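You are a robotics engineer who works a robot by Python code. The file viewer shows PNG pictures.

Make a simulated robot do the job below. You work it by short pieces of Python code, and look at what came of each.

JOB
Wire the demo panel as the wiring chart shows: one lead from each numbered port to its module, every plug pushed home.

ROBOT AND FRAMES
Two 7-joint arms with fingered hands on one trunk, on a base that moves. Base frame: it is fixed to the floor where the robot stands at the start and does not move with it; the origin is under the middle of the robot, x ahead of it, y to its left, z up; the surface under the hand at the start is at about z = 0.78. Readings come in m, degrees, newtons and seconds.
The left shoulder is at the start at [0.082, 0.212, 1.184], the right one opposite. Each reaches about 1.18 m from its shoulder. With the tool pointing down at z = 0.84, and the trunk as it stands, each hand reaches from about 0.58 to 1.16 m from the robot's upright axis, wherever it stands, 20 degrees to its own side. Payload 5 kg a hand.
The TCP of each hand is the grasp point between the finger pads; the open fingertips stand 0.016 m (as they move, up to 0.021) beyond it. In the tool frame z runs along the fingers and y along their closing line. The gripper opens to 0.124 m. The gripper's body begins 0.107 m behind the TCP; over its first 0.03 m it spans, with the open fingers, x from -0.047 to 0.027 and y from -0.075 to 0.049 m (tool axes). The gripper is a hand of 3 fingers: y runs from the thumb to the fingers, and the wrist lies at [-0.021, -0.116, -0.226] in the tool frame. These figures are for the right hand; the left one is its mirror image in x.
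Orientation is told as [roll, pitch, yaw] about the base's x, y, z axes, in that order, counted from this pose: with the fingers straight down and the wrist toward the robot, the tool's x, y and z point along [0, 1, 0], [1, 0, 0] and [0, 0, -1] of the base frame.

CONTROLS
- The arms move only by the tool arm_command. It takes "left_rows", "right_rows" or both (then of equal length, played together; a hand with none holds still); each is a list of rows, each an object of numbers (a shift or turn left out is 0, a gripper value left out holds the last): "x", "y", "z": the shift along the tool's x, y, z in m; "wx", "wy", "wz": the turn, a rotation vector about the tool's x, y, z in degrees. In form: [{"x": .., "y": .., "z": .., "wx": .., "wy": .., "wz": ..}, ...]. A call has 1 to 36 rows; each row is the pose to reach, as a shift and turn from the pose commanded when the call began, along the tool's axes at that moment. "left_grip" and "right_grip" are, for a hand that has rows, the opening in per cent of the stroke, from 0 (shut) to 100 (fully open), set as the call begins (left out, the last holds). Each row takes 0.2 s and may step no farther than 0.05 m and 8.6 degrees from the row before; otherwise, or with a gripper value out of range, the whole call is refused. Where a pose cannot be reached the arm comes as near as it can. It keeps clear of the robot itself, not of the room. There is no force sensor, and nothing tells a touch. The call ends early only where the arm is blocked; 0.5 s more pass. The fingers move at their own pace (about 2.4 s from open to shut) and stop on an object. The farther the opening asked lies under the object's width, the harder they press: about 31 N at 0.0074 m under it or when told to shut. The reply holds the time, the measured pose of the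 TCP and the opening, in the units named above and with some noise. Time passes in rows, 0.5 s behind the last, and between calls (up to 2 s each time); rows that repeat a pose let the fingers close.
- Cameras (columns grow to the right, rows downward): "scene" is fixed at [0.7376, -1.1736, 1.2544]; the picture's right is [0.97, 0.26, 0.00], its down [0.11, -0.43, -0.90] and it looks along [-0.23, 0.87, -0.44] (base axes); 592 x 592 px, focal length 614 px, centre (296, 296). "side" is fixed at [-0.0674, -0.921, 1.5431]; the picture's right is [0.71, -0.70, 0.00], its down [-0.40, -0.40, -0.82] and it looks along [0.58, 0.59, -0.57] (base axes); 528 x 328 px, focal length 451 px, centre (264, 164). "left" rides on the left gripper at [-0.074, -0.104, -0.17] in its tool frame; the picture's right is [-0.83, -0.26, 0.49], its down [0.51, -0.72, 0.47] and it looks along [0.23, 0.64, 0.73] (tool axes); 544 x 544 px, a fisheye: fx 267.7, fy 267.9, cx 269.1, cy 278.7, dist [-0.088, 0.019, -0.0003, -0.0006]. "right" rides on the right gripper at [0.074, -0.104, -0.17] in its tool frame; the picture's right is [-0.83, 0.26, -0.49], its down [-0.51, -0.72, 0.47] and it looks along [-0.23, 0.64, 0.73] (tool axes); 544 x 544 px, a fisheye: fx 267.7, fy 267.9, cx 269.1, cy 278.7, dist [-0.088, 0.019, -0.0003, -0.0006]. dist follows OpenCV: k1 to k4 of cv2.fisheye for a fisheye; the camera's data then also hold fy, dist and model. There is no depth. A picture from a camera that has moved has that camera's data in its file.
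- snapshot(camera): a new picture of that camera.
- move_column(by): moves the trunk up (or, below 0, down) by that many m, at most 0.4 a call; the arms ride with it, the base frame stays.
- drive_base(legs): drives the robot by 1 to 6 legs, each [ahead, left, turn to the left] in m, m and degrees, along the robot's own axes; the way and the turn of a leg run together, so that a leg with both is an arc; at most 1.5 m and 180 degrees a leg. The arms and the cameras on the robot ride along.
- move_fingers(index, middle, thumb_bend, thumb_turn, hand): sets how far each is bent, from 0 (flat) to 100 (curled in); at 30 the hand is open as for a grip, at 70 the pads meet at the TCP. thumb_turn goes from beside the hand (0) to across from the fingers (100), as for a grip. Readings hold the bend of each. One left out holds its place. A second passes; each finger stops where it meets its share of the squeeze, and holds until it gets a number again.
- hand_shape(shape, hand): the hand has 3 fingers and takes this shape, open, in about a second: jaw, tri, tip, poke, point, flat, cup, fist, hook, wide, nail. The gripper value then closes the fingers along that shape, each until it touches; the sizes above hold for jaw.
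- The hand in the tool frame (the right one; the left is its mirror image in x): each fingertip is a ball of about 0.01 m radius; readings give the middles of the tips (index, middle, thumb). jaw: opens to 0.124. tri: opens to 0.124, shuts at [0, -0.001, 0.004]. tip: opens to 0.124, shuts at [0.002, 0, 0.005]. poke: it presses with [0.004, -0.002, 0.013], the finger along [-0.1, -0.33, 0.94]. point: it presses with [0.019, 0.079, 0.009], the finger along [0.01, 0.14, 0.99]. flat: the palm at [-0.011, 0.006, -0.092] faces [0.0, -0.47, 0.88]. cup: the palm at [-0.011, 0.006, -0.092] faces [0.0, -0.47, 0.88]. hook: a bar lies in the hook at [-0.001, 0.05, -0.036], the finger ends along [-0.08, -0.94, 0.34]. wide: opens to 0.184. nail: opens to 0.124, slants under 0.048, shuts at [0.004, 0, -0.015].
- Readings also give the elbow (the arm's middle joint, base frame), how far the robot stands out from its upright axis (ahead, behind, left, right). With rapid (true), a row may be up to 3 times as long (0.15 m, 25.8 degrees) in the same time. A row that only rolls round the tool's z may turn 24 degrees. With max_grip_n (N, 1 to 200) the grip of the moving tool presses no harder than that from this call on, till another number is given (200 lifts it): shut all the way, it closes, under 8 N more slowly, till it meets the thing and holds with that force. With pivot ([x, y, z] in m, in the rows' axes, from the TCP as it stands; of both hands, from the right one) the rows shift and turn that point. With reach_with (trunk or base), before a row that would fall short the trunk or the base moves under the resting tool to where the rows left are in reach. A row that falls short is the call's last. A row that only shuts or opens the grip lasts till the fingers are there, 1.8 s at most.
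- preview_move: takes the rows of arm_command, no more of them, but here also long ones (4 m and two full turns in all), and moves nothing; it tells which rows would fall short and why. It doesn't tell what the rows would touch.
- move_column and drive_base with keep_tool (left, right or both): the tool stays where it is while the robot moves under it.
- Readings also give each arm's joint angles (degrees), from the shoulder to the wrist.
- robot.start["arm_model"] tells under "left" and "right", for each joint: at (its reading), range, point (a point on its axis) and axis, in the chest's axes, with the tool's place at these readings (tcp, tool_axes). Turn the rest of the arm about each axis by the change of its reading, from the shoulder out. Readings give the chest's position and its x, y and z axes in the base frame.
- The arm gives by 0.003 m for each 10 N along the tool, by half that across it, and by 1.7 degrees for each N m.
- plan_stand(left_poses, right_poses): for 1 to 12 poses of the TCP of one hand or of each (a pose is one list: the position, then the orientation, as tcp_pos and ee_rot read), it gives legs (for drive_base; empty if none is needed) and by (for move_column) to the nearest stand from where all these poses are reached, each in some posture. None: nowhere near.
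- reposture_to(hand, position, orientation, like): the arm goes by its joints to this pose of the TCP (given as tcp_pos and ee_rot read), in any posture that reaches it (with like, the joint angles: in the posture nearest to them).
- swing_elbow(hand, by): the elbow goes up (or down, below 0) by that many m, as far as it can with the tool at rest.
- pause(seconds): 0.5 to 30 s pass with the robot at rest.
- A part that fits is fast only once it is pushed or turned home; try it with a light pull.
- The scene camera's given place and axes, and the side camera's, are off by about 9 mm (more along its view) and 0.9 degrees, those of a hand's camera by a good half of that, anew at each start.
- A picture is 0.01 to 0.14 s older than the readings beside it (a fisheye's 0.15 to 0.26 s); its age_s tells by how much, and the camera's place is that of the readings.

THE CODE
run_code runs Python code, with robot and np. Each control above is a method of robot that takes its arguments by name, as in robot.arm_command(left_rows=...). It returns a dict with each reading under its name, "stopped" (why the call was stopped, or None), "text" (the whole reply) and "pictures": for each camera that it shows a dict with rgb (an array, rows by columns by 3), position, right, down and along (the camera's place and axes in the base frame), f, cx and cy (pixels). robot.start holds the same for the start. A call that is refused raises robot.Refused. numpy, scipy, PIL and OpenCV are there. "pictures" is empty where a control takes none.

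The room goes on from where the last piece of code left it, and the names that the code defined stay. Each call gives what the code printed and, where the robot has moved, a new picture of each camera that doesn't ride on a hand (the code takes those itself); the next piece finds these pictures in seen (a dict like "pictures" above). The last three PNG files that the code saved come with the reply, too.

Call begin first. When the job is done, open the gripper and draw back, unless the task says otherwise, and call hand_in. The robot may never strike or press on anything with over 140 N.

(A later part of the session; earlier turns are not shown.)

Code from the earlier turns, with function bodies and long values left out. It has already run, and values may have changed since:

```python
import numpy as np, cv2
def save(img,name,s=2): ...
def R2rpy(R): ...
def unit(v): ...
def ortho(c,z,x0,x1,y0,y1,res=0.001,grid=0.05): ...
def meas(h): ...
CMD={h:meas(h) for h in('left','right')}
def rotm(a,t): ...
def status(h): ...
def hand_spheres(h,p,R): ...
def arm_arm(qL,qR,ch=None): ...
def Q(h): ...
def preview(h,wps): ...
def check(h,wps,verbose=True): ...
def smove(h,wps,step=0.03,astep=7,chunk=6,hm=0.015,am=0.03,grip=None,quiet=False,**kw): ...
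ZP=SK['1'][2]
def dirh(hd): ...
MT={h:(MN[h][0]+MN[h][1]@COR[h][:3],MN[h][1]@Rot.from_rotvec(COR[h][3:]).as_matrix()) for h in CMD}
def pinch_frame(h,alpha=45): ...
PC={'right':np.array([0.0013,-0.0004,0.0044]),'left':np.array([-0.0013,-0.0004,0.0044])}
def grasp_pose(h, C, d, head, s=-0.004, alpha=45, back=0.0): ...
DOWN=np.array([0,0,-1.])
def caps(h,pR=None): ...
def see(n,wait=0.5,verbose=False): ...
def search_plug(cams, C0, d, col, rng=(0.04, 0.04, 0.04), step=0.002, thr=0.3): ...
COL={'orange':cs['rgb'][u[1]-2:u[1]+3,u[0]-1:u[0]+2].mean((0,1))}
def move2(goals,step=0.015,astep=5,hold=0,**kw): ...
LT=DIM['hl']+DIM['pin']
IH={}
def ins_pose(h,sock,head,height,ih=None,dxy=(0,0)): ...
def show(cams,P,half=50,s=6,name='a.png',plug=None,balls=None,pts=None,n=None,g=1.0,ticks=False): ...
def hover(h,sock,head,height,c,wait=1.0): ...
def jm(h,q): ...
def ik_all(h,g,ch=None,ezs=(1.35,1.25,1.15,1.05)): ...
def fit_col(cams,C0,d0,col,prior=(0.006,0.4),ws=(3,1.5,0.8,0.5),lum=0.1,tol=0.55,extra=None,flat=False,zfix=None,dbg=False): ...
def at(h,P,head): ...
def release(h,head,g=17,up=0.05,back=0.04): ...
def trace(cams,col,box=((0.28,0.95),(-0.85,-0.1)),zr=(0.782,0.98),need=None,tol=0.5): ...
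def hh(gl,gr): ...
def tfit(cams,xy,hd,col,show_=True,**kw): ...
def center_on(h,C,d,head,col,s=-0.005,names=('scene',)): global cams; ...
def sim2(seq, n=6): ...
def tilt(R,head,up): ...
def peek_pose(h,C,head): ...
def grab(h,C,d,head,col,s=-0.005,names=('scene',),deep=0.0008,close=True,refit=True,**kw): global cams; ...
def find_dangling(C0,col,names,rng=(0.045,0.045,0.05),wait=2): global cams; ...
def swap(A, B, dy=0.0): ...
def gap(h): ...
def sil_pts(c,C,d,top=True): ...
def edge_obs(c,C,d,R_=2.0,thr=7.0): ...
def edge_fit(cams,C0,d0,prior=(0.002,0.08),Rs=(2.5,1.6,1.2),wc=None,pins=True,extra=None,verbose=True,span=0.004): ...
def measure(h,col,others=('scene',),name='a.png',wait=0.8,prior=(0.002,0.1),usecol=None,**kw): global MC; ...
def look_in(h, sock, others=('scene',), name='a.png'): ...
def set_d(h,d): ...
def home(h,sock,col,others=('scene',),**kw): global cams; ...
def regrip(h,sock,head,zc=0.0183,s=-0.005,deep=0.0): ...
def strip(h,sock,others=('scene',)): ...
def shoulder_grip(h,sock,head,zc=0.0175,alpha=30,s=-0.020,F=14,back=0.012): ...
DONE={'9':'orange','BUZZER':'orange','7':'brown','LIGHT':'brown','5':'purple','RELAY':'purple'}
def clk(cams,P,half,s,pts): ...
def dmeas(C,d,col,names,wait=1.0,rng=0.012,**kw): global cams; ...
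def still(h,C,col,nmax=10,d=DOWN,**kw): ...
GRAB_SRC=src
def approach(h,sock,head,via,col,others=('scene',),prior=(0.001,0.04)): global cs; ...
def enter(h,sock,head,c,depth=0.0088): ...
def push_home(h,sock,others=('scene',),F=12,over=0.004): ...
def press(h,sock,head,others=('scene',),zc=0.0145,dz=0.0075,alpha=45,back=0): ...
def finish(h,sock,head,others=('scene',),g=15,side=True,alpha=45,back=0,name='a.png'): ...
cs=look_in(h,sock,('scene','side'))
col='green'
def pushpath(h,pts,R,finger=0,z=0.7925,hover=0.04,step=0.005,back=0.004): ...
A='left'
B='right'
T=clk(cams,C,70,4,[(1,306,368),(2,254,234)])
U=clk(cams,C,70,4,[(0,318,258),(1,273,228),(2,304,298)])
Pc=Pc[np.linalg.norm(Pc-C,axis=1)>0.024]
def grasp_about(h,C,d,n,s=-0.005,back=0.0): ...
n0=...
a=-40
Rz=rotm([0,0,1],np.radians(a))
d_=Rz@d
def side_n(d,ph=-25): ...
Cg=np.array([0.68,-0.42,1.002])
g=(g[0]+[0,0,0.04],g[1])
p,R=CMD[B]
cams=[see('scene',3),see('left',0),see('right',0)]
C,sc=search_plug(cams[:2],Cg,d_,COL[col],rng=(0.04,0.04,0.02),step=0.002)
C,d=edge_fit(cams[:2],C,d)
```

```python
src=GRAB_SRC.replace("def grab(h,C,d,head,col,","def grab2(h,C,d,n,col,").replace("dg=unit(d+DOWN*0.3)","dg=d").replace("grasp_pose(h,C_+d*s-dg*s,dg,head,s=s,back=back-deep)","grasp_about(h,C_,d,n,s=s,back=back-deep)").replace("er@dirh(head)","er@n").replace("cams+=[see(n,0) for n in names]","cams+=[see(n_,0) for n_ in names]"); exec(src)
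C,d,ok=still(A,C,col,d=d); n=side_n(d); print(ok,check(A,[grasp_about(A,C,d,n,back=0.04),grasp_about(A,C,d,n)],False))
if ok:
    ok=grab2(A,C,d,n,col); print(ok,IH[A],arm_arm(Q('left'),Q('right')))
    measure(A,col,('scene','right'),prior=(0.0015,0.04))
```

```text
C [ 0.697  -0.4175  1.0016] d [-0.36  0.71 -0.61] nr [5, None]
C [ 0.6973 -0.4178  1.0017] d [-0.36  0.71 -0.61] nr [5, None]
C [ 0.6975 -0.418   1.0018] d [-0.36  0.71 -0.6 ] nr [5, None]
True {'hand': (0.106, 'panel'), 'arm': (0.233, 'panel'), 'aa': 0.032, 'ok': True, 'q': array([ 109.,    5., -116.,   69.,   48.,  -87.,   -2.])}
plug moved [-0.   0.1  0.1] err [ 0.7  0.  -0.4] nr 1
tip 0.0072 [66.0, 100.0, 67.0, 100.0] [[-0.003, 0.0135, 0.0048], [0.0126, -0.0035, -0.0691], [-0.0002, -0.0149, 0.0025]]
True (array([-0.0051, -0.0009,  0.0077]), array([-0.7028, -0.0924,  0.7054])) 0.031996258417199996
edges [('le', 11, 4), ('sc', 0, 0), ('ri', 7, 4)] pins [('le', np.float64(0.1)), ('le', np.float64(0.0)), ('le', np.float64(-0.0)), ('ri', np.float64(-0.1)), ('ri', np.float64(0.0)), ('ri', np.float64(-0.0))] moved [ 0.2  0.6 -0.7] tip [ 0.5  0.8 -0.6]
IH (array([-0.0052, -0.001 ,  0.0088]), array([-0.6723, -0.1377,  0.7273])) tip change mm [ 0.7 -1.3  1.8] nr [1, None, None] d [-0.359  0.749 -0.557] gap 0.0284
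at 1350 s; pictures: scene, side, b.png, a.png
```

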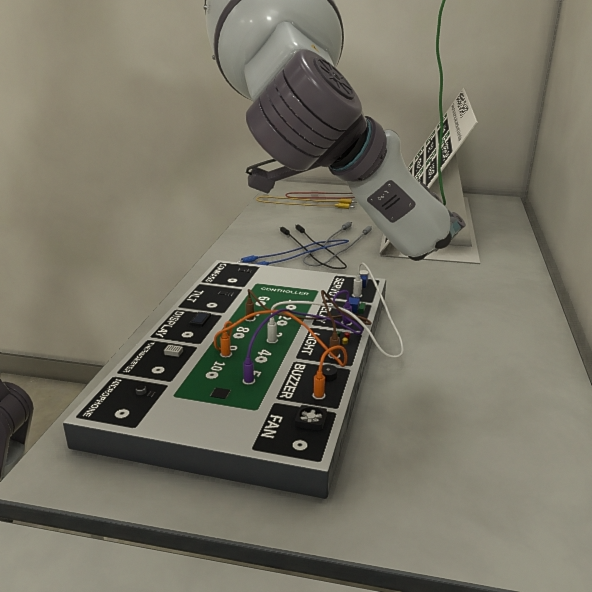

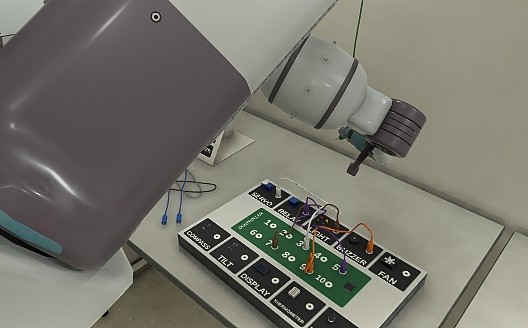

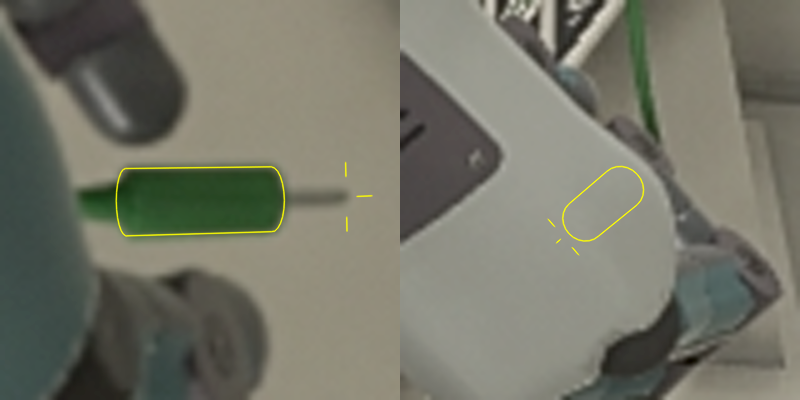

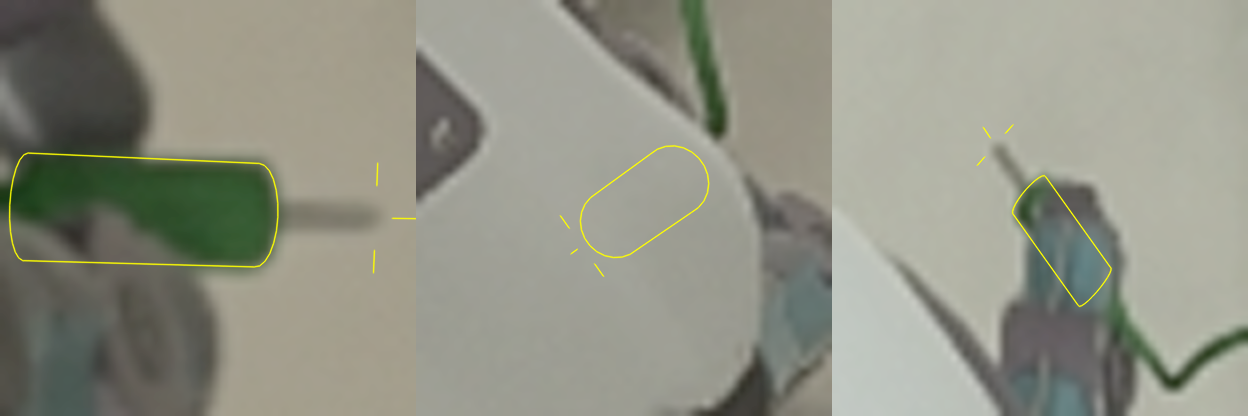

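```python
HL=10; HR=-15
S=[{'left':at('left',[0.69,-0.39,0.99],HL),'right':(CMD['right'][0]+[0,-0.02,-0.03],CMD['right'][1])},
   {'left':at('left',[0.67,-0.39,0.99],HL),'right':at('right',[0.64,-0.60,1.16],HR)},
   {'left':at('left',[0.65,-0.47,0.98],HL),'right':at('right',[0.60,-0.69,0.93],HR)}]
o=sim2(S+[{'right':ins_pose('right','FAN',HR,-0.014)}])
if min(k['aa'] for k in o)>0.025 and all(k['ok'] for k in o):
    for G in S:
        ok=move2(G,step=0.02); print(ok,round(arm_arm(Q('left'),Q('right')),3))
        if not ok: break
    measure('right',col,('scene','left'))
    save(np.vstack([np.hstack([ortho(c,z,0.55,0.65,-0.72,-0.60,0.0003,grid=0.02) for c in MC[:3]]) for z in (ZP,ZP+0.01)]),'b.png',1)
```

```text
{'aa': 0.022, 'env': (0.141, 'panel'), 'ok': True, 'jm': 22, 'dmax': 0.356, 'qL': array([ 108.,   43., -106.,   96.,   47.,  -19.,   -4.]), 'qR': array([ 147.,   16., -122.,   99.,   51.,  -65.,   43.])}
{'aa': 0.135, 'env': (0.194, 'panel'), 'ok': True, 'jm': 13, 'dmax': 0.306, 'qL': array([ 106.,   45., -104.,  100.,   44.,  -21.,   -2.]), 'qR': array([ 144.,   43., -134.,  109.,   45.,  -16.,   23.])}
{'aa': 0.074, 'env': (0.134, 'panel'), 'ok': True, 'jm': 15, 'dmax': 0.253, 'qL': array([101.,  39., -98., 101.,  35., -29.,   5.]), 'qR': array([ 110.,   58., -117.,  108.,   12.,  -16.,   27.])}
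{'aa': 0.098, 'env': (0.014, 'panel'), 'ok': True, 'jm': 32, 'dmax': 0.275, 'qL': array([101.,  39., -98., 101.,  35., -29.,   5.]), 'qR': array([  88.,   55., -104.,  101.,   -4.,  -16.,   33.])}
at 1350 s; pictures: none, as the robot has not moved
```

```python
S[0]['right']=(CMD['right'][0]+[0,-0.05,-0.03],rotm([0,0,1],np.radians(30))@CMD['right'][1])
o=sim2(S)
if min(k['aa'] for k in o)>0.025 and all(k['ok'] for k in o):
    for G in S:
        ok=move2(G,step=0.02); print(ok,round(arm_arm(Q('left'),Q('right')),3))
        if not ok: break
    measure('right',col,('scene','left'))
    save(np.vstack([np.hstack([ortho(c,z,0.55,0.65,-0.72,-0.60,0.0003,grid=0.02) for c in MC[:3]]) for z in (ZP,ZP+0.01)]),'b.png',1)
```

```text
{'aa': 0.027, 'env': (0.141, 'panel'), 'ok': True, 'jm': 22, 'dmax': 0.356, 'qL': array([ 108.,   43., -106.,   96.,   47.,  -19.,   -4.]), 'qR': array([ 147.,   32., -123.,  106.,   43.,  -33.,   27.])}
{'aa': 0.135, 'env': (0.194, 'panel'), 'ok': True, 'jm': 14, 'dmax': 0.315, 'qL': array([ 106.,   45., -104.,  100.,   44.,  -21.,   -2.]), 'qR': array([ 143.,   43., -133.,  109.,   46.,  -17.,   20.])}
{'aa': 0.074, 'env': (0.134, 'panel'), 'ok': True, 'jm': 17, 'dmax': 0.253, 'qL': array([101.,  39., -98., 101.,  35., -29.,   5.]), 'qR': array([ 109.,   58., -116.,  108.,   13.,  -16.,   25.])}
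True 0.193
True 0.134
True 0.09
edges [('ri', 10, 4), ('sc', 12, 2), ('le', 9, 4)] pins [('ri', np.float64(0.0)), ('ri', np.float64(0.0)), ('ri', np.float64(-0.1)), ('sc', np.float64(-0.3)), ('le', np.float64(-0.1)), ('le', np.float64(-0.1)), ('le', np.float64(-0.2))] moved [ 0.2 -0.4 -0.7] tip [ 0.   1.6 -0.8]
IH (array([0.0052, 0.0014, 0.0082]), array([ 0.6778, -0.1643,  0.7167])) tip change mm [ 0.5 -0.2  0. ] nr [5, None, 2] d [-0.012 -0.029 -1.   ] gap 0.0276
at 1360 s; pictures: scene, side, a.png, b.png
```

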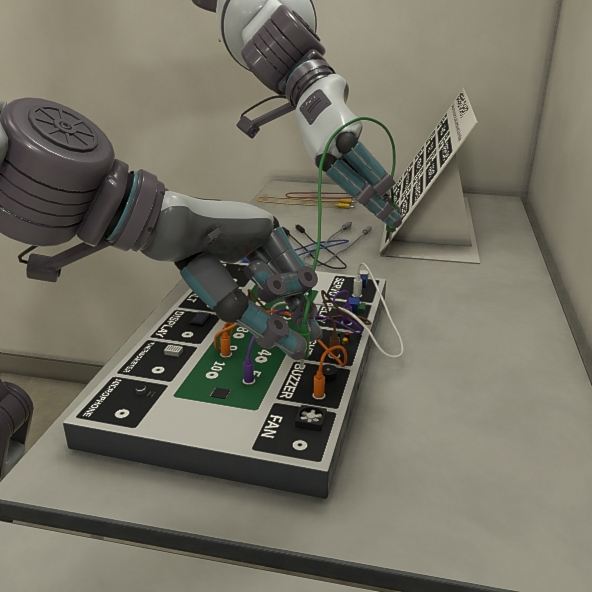

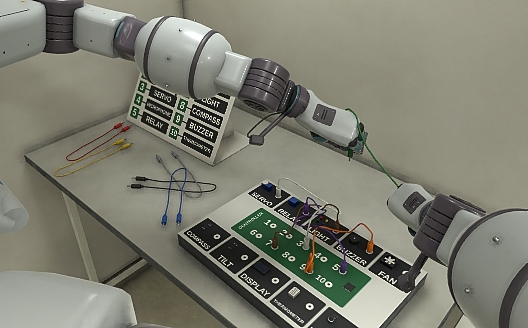

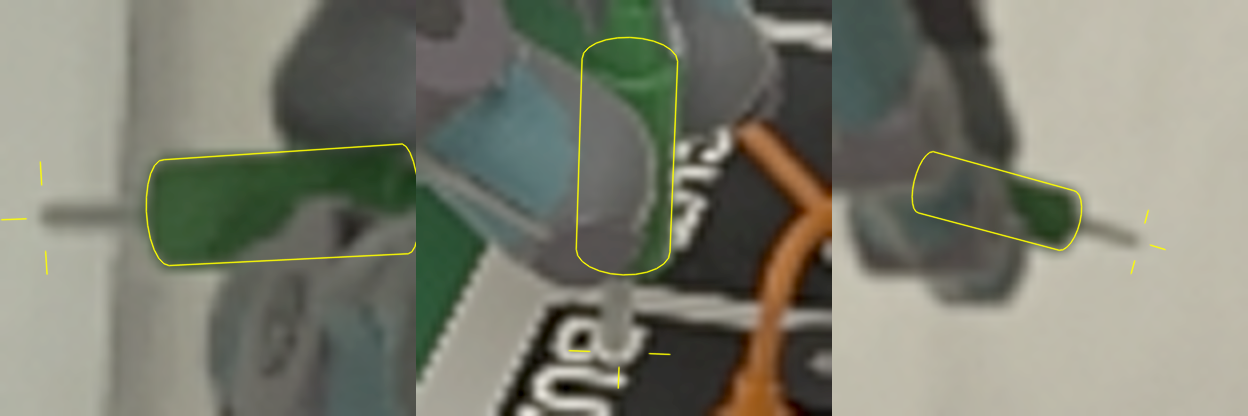

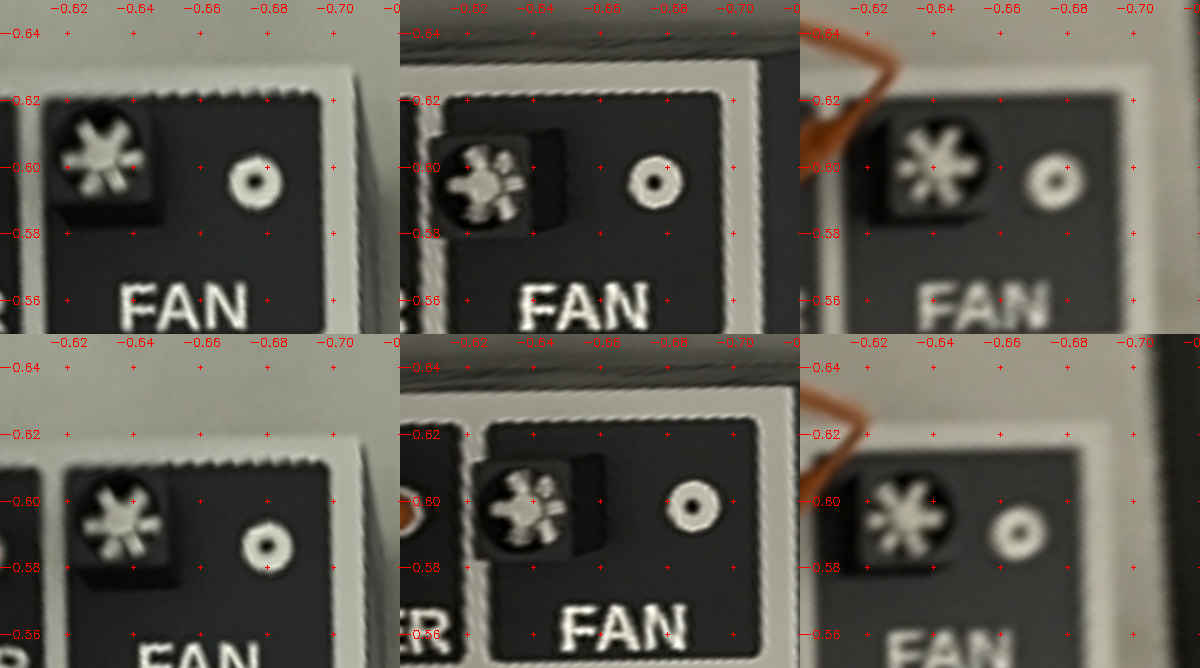

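```python
h='right'; sock='FAN'; HEAD=-15
print(move2({'left':at('left',[0.65,-0.48,0.96],HL),'right':at(h,[0.596,-0.679,0.87],HEAD)},step=0.012),arm_arm(Q('left'),Q('right')))
print(approach(h,sock,HEAD,[],col,('scene','left'),prior=(0.0008,0.025)))
```

```text
True 0.09502858241160139
edges [('ri', 10, 4), ('sc', 7, 2), ('le', 3, 3)] pins [('ri', np.float64(0.0)), ('ri', np.float64(0.0)), ('ri', np.float64(-0.0)), ('sc', np.float64(0.0)), ('le', np.float64(0.8)), ('le', np.float64(0.9)), ('le', np.float64(1.2))] moved [ 0.2  0.2 -0.1] tip [ 0.5  0.4 -0.1]
IH (array([0.0052, 0.0016, 0.0084]), array([ 0.6742, -0.1527,  0.7225])) tip change mm [-0.1  0.5  0.4] nr [3, None, 2] d [ 0.011  0.003 -1.   ] gap 0.0276
tip-sock [-0.1  2.   5.2] d [-0.002  0.008 -1.   ] w 0.0089 nr 3
tip-sock [-0.1 -0.5  2.1] d [ 0.001 -0.    -1.   ] w 0.0089 nr 3
model tip-sock [-0.1 -0.4  2.1] nr 3 gap 0.0276
True
at 1367 s; pictures: scene, side, b.png, a.png
```

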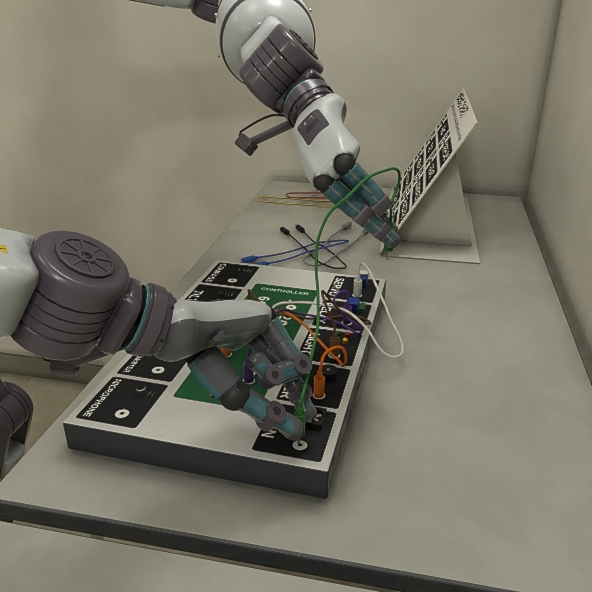

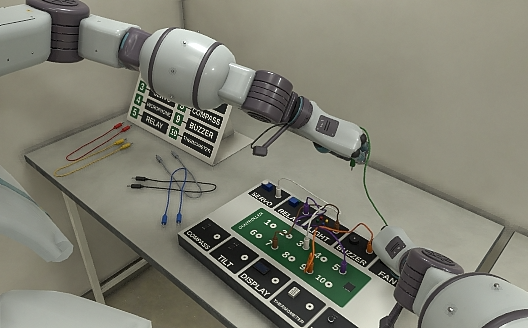

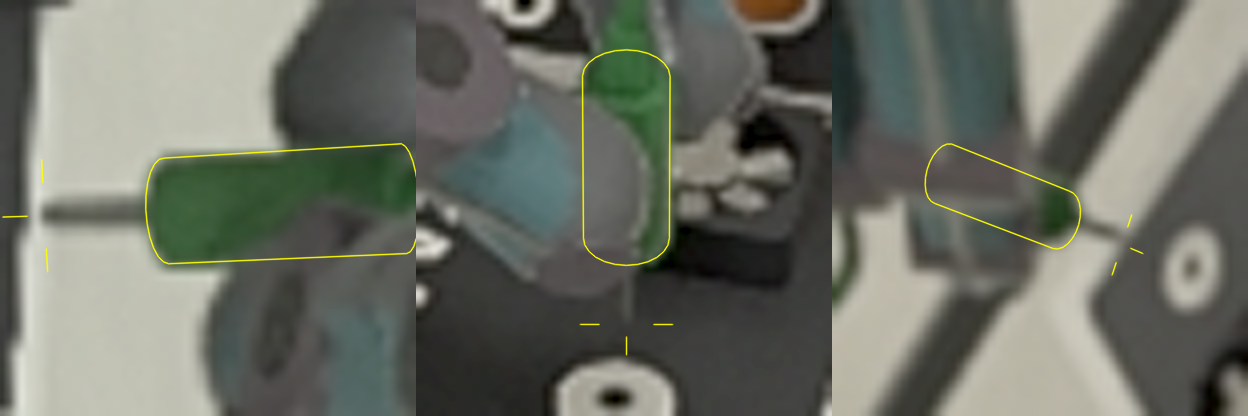

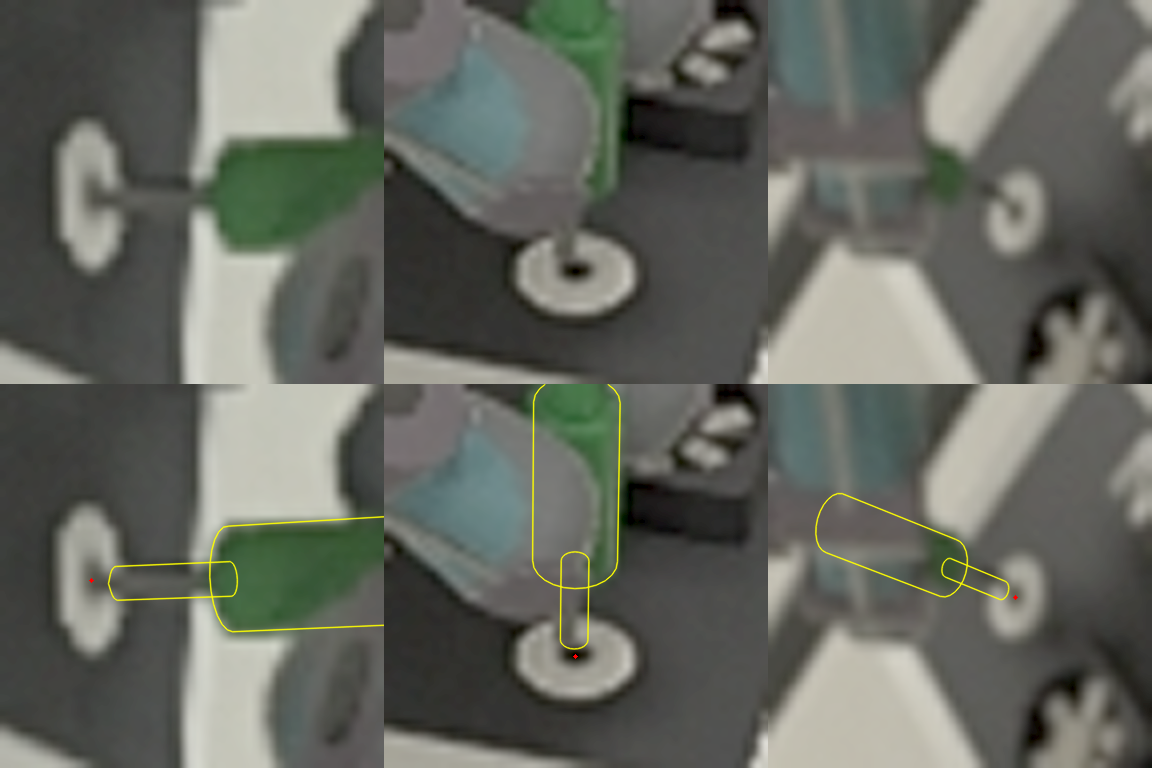

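```python
def fix_model(h,dw):
    R=meas(h)[1]; IH[h]=(IH[h][0]+R.T@np.array(dw),IH[h][1])
fix_model(h,[-0.0009,0,0.0005])
cl=hover(h,sock,HEAD,0.002,cs[0],wait=0.6)
enter(h,sock,HEAD,cl); cs=look_in(h,sock,('scene','left'))
```

```text
tip-sock [ 0.  -0.4  2.6] d [ 0.001  0.001 -1.   ] w 0.0089 nr 3
model tip-sock [-0.1 -0.5 -8.4] nr 2 gap 0.0284
at 1371 s; pictures: scene, side, a.png
```

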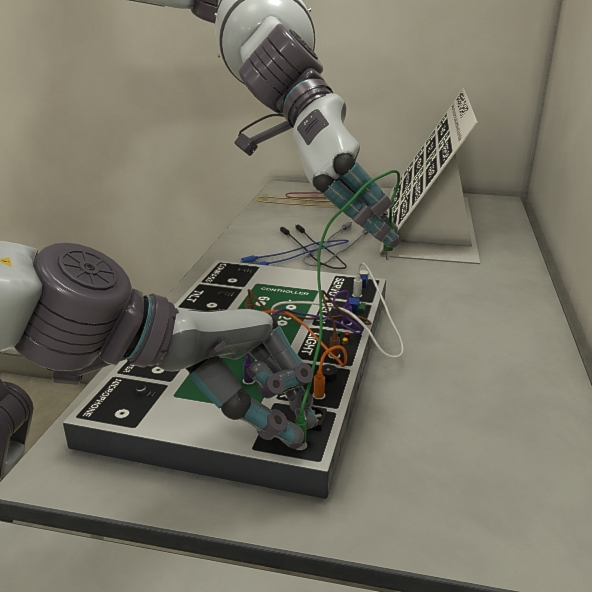

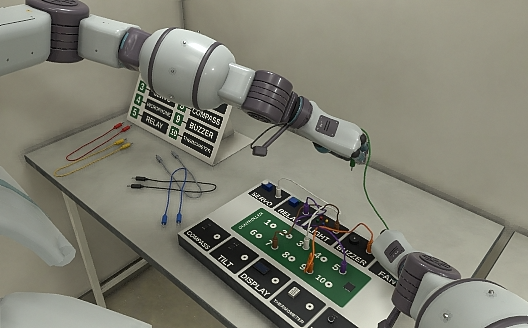

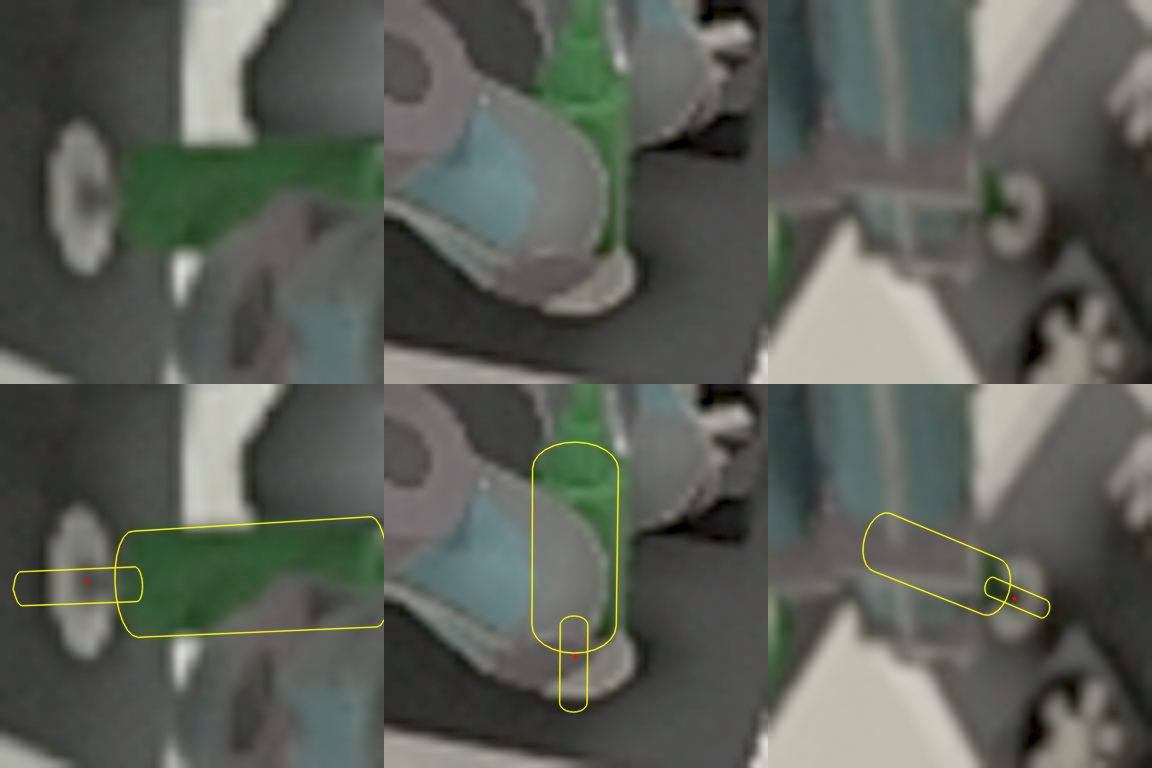

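```python
fix_model(h,[0.0006,0,0])
print(finish(h,sock,HEAD))
```

```text
model tip [ -0.5  -0.6 -14.6] cmd-meas z -0.2 [ 0.0016  0.019   0.0047  0.0002 -0.0198  0.0039]
shoulder err [ 0.3 -0.1  0.9] 2
gap 0.0253
model tip [ -0.2   0.1 -11.6] cmd-meas z 0.4 [ 0.0025  0.0117  0.0055 -0.0001 -0.0136  0.0036]
  pushed 6.0 lag 2.5
  pushed 8.5 lag 2.0
  pushed 11.0 lag 4.0
model tip [  0.    0.7 -16.9] cmd-meas z -5.3 [ 0.0025  0.0117  0.0055 -0.0007 -0.0134  0.0031]
model tip [  0.5   0.9 -17.6] cmd-meas z 0.4 [ 0.0018  0.0185  0.0047  0.     -0.0204  0.0032]
True
at 1389 s; pictures: scene, side, a.png
```

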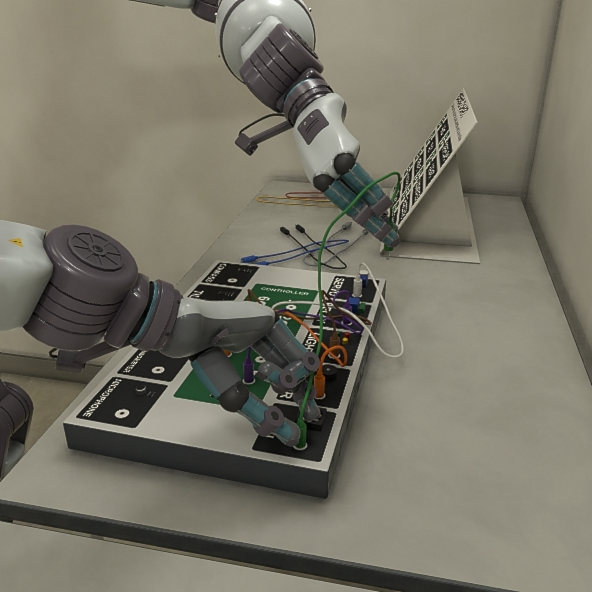

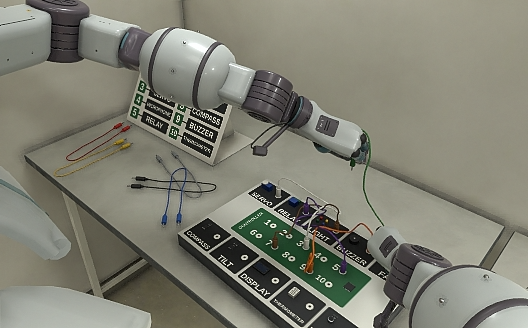

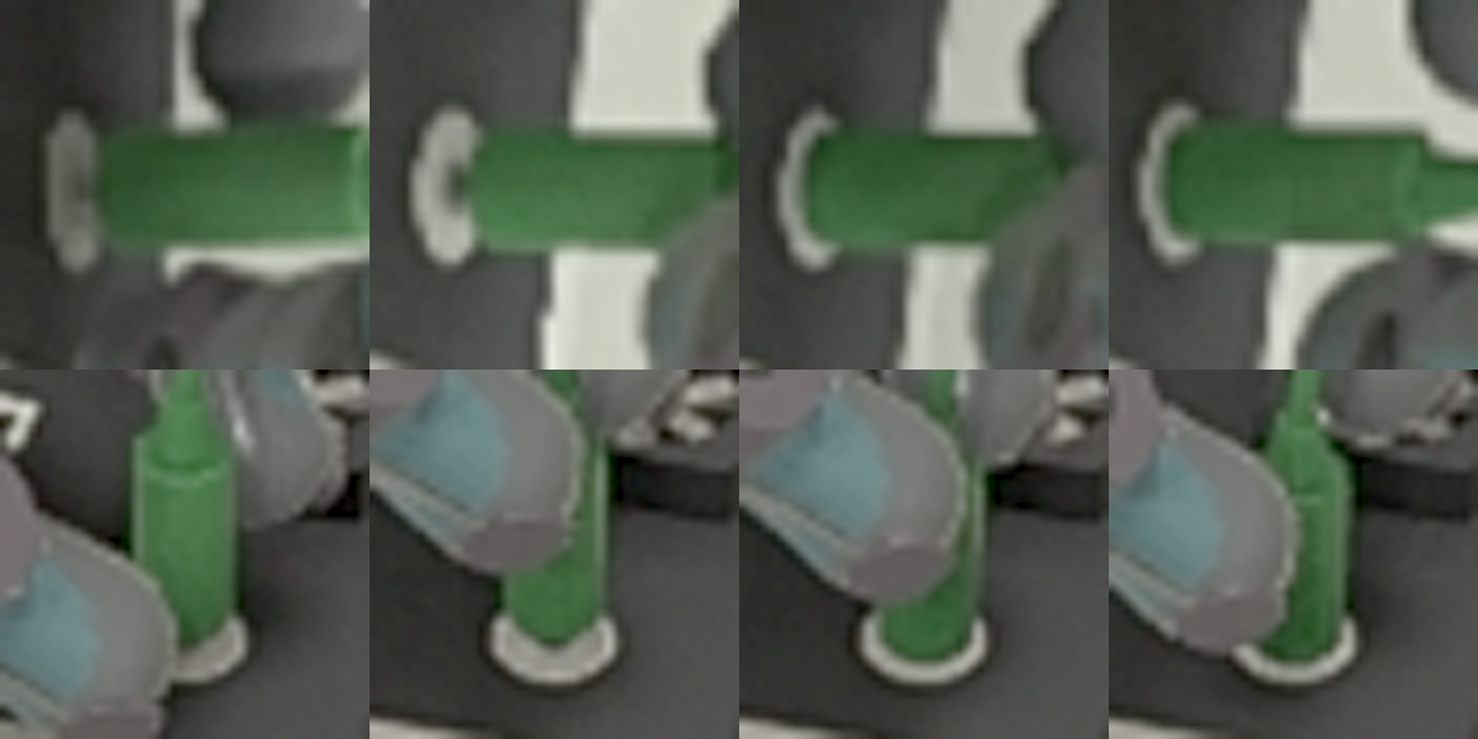

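```python
DONE['FAN']='green'
release(h,HEAD,g=15,up=0.04,back=0.04)
print(smove('right',[(CMD[h][0]+[0,-0.02,0.06],CMD[h][1]),grasp_pose('right',[0.55,-0.74,1.02],DOWN,-10)],quiet=True))
h='left'; sock='1'; HEAD=10
print(smove(h,[at(h,[0.58,-0.43,0.94],HEAD),at(h,[0.52,-0.39,0.895],HEAD)],step=0.012,hm=0.008))
measure(h,col,('scene','side','right'))
save(np.hstack([MC[0]['rgb'],MC[3]['rgb']]),'b.png',1.6)
```

```text
True
left p [ 0.5181 -0.3887  0.9306] rpy [42.9, -7.9, -77.7] w 0.0072 q [84.9, 53.6, -93.3, 118.0, 15.4, -31.6, 11.5] elb [0.1587, 0.1002, 1.2024]
   arm (0.193, 'panel') hand (0.098, 'panel') aa 0.22
True
edges [('le', 11, 4), ('sc', 7, 4), ('si', 7, 4), ('ri', 9, 4)] pins [('le', np.float64(0.0)), ('le', np.float64(0.1)), ('le', np.float64(-0.0)), ('sc', np.float64(0.0)), ('sc', np.float64(0.1)), ('si', np.float64(-0.3)), ('ri', np.float64(-0.1)), ('ri', np.float64(-0.1)), ('ri', np.float64(-0.0))] moved [-0.5  0.2 -0.5] tip [-0.2  0.1 -0.5]
IH (array([-0.0053, -0.0018,  0.0078]), array([-0.6565, -0.1606,  0.7371])) tip change mm [ 0.4 -1.4 -0.8] nr [10, None, None, 9] d [ 0.013  0.028 -1.   ] gap 0.0284
at 1399 s; pictures: scene, side, a.png, b.png
```

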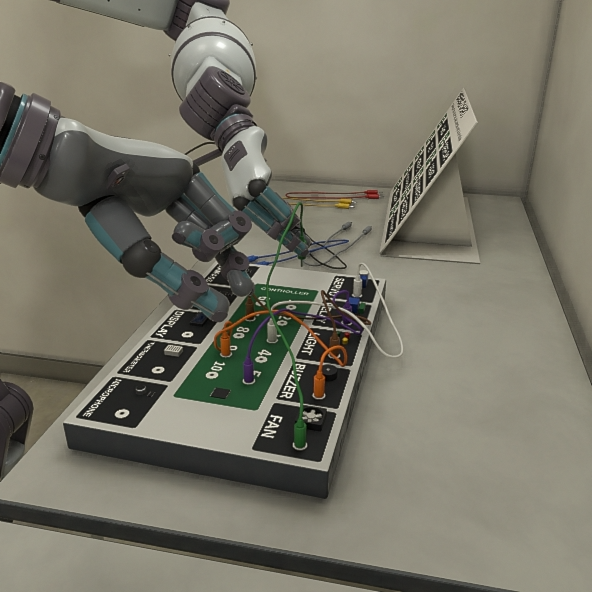

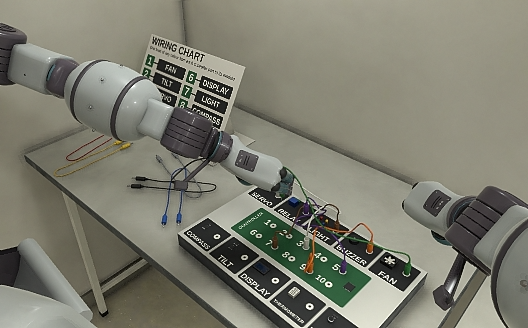

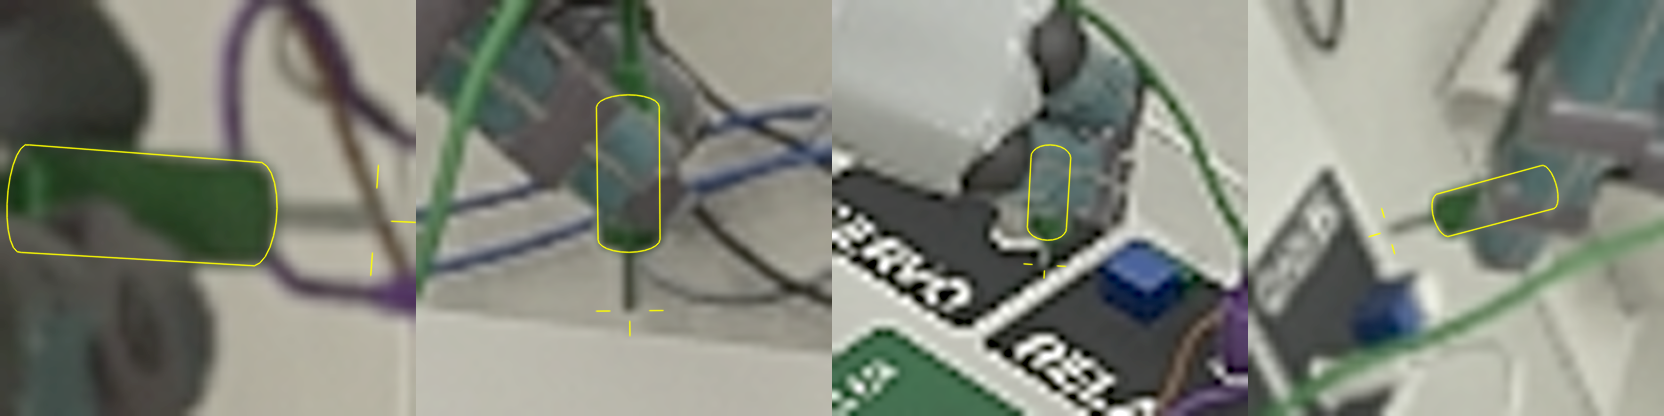

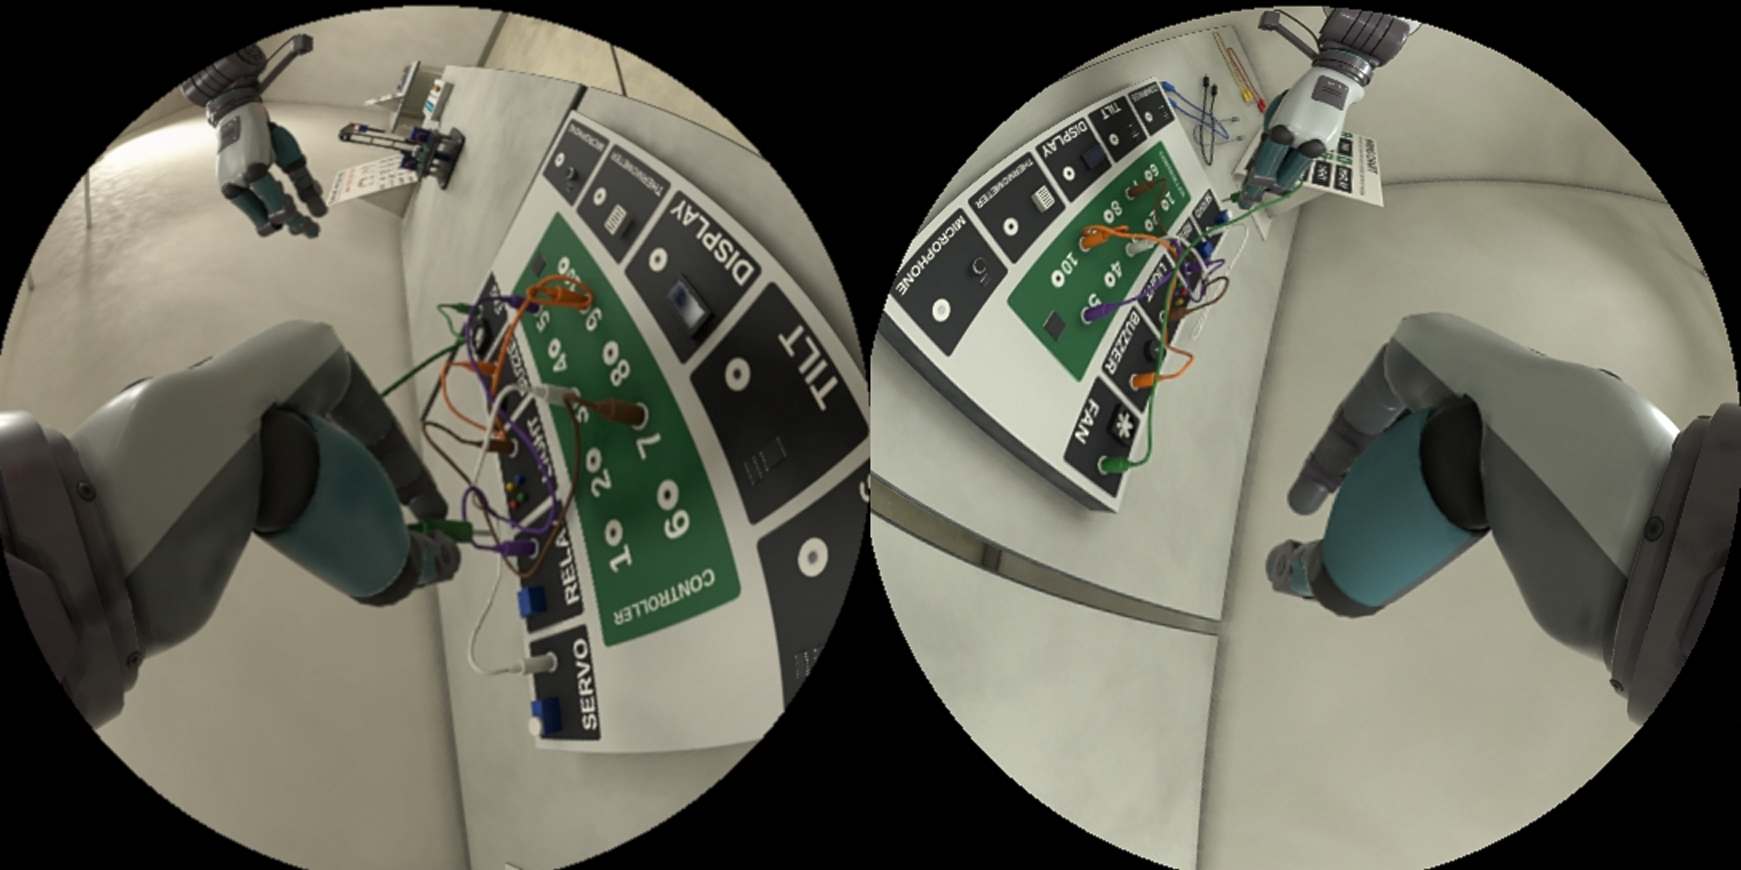

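```python
print(approach(h,sock,HEAD,[[0.505,-0.382,0.865]],col,('scene','side'),prior=(0.0007,0.02)))
```

```text
edges [('le', 8, 3), ('sc', 6, 4), ('si', 2, 2)] pins [('le', np.float64(-0.0)), ('le', np.float64(-0.0)), ('le', np.float64(0.0)), ('sc', np.float64(0.2)), ('sc', np.float64(-0.0)), ('sc', np.float64(-0.1)), ('si', np.float64(0.4)), ('si', np.float64(-0.4))] moved [ 0.4 -0.2 -0.2] tip [ 0.  -0.3 -0.2]
IH (array([-0.0051, -0.0015,  0.0082]), array([-0.6675, -0.1598,  0.7272])) tip change mm [-0.2  0.3  0.2] nr [8, None, None] d [-0.012 -0.003 -1.   ] gap 0.0284
tip-sock [0.1 1.1 6.3] d [-0.003 -0.    -1.   ] w 0.0072 nr 7
tip-sock [-0.2 -0.7  2.4] d [-0.003 -0.001 -1.   ] w 0.0072 nr 7
model tip-sock [-0.1 -0.6  2.4] nr 7 gap 0.0284
True
at 1405 s; pictures: scene, side, b.png, a.png
```

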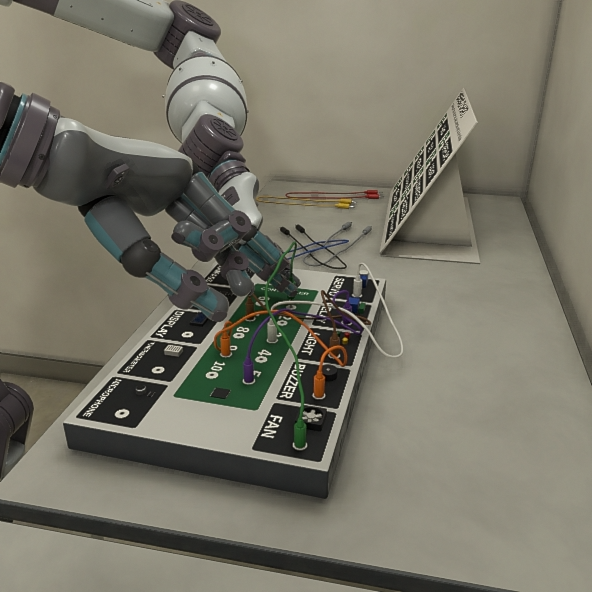

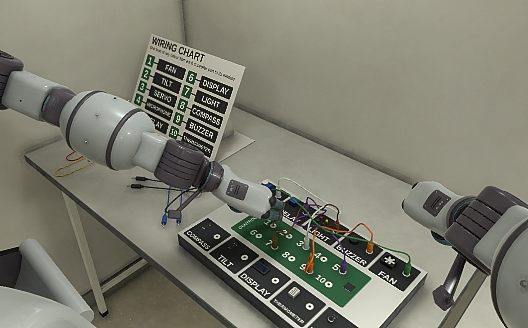

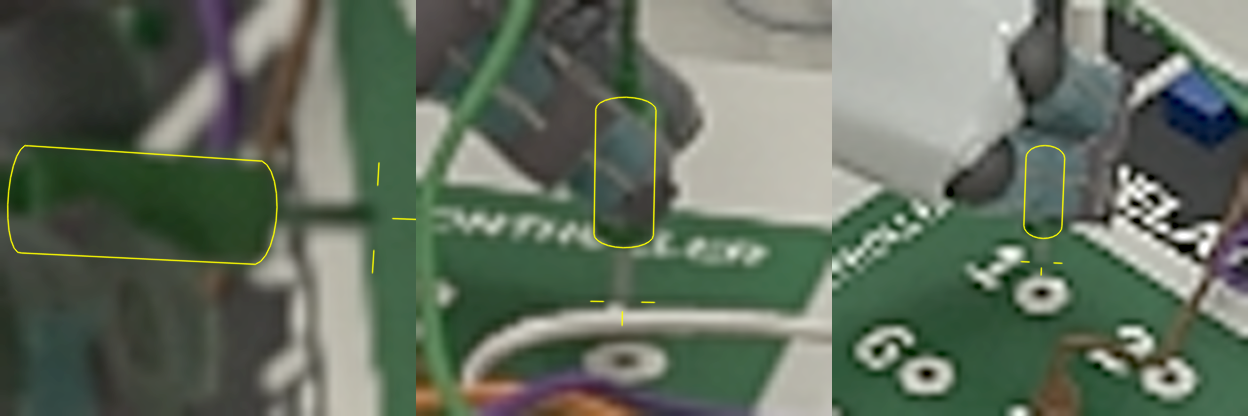

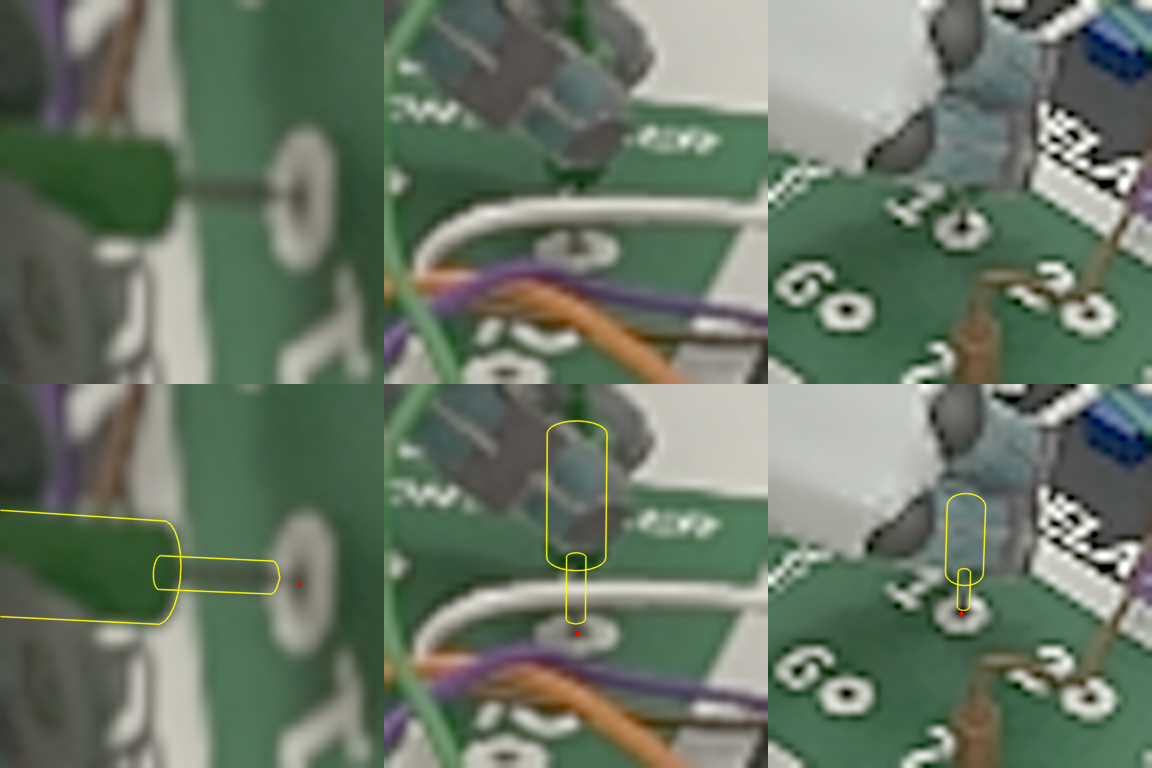

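```python
fix_model(h,[0,-0.0003,0]); enter(h,sock,HEAD,cs[0]); cs=look_in(h,sock,('scene','side'))
```

```text
model tip-sock [-0.6 -0.6 -8.5] nr 6 gap 0.0265
at 1407 s; pictures: scene, side, a.png
```

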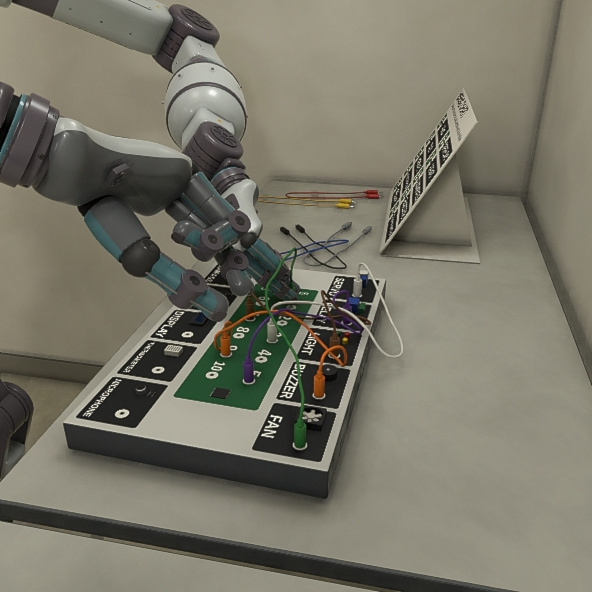

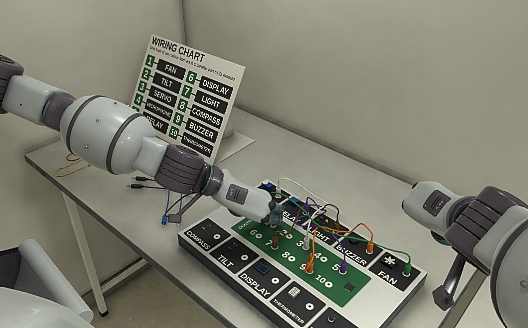

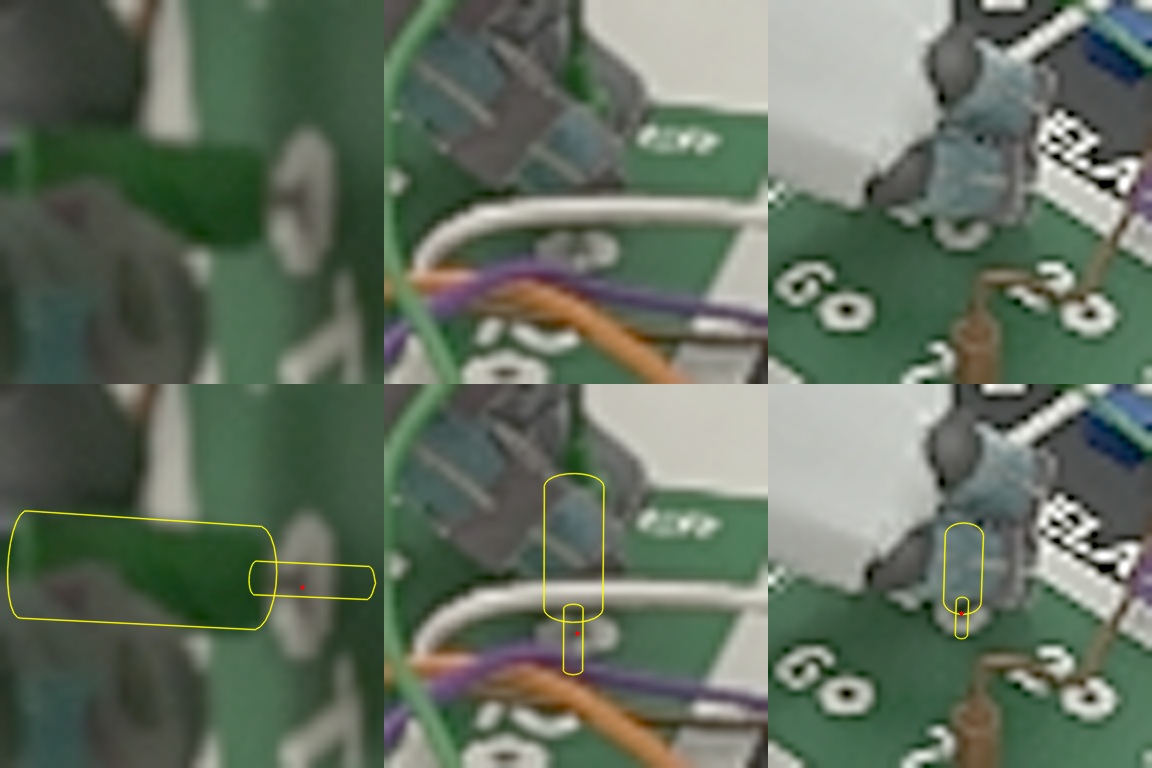

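```python
print(h,sock,HEAD,col)
finish(h,sock,HEAD)
```

```text
left 1 10 green
model tip [  0.9  -1.2 -14.4] cmd-meas z 0.8 [-0.0025  0.0194  0.0046  0.0005 -0.0203  0.0032]
shoulder err [-0.4 -0.5 -0.1] 6
gap 0.0187
model tip [ -0.4  -0.3 -11.5] cmd-meas z 1.0 [-0.0025  0.0093  0.0066  0.0012 -0.0094  0.0035]
  pushed 6.0 lag 4.5
model tip [ -0.5  -1.1 -13.1] cmd-meas z -3.5 [-0.0025  0.0093  0.0066  0.0012 -0.0094  0.0035]
model tip [  0.    0.4 -12.4] cmd-meas z 1.4 [-0.0025  0.0197  0.0056  0.     -0.0202  0.0036]
at 1425 s; pictures: scene, side, a.png
```

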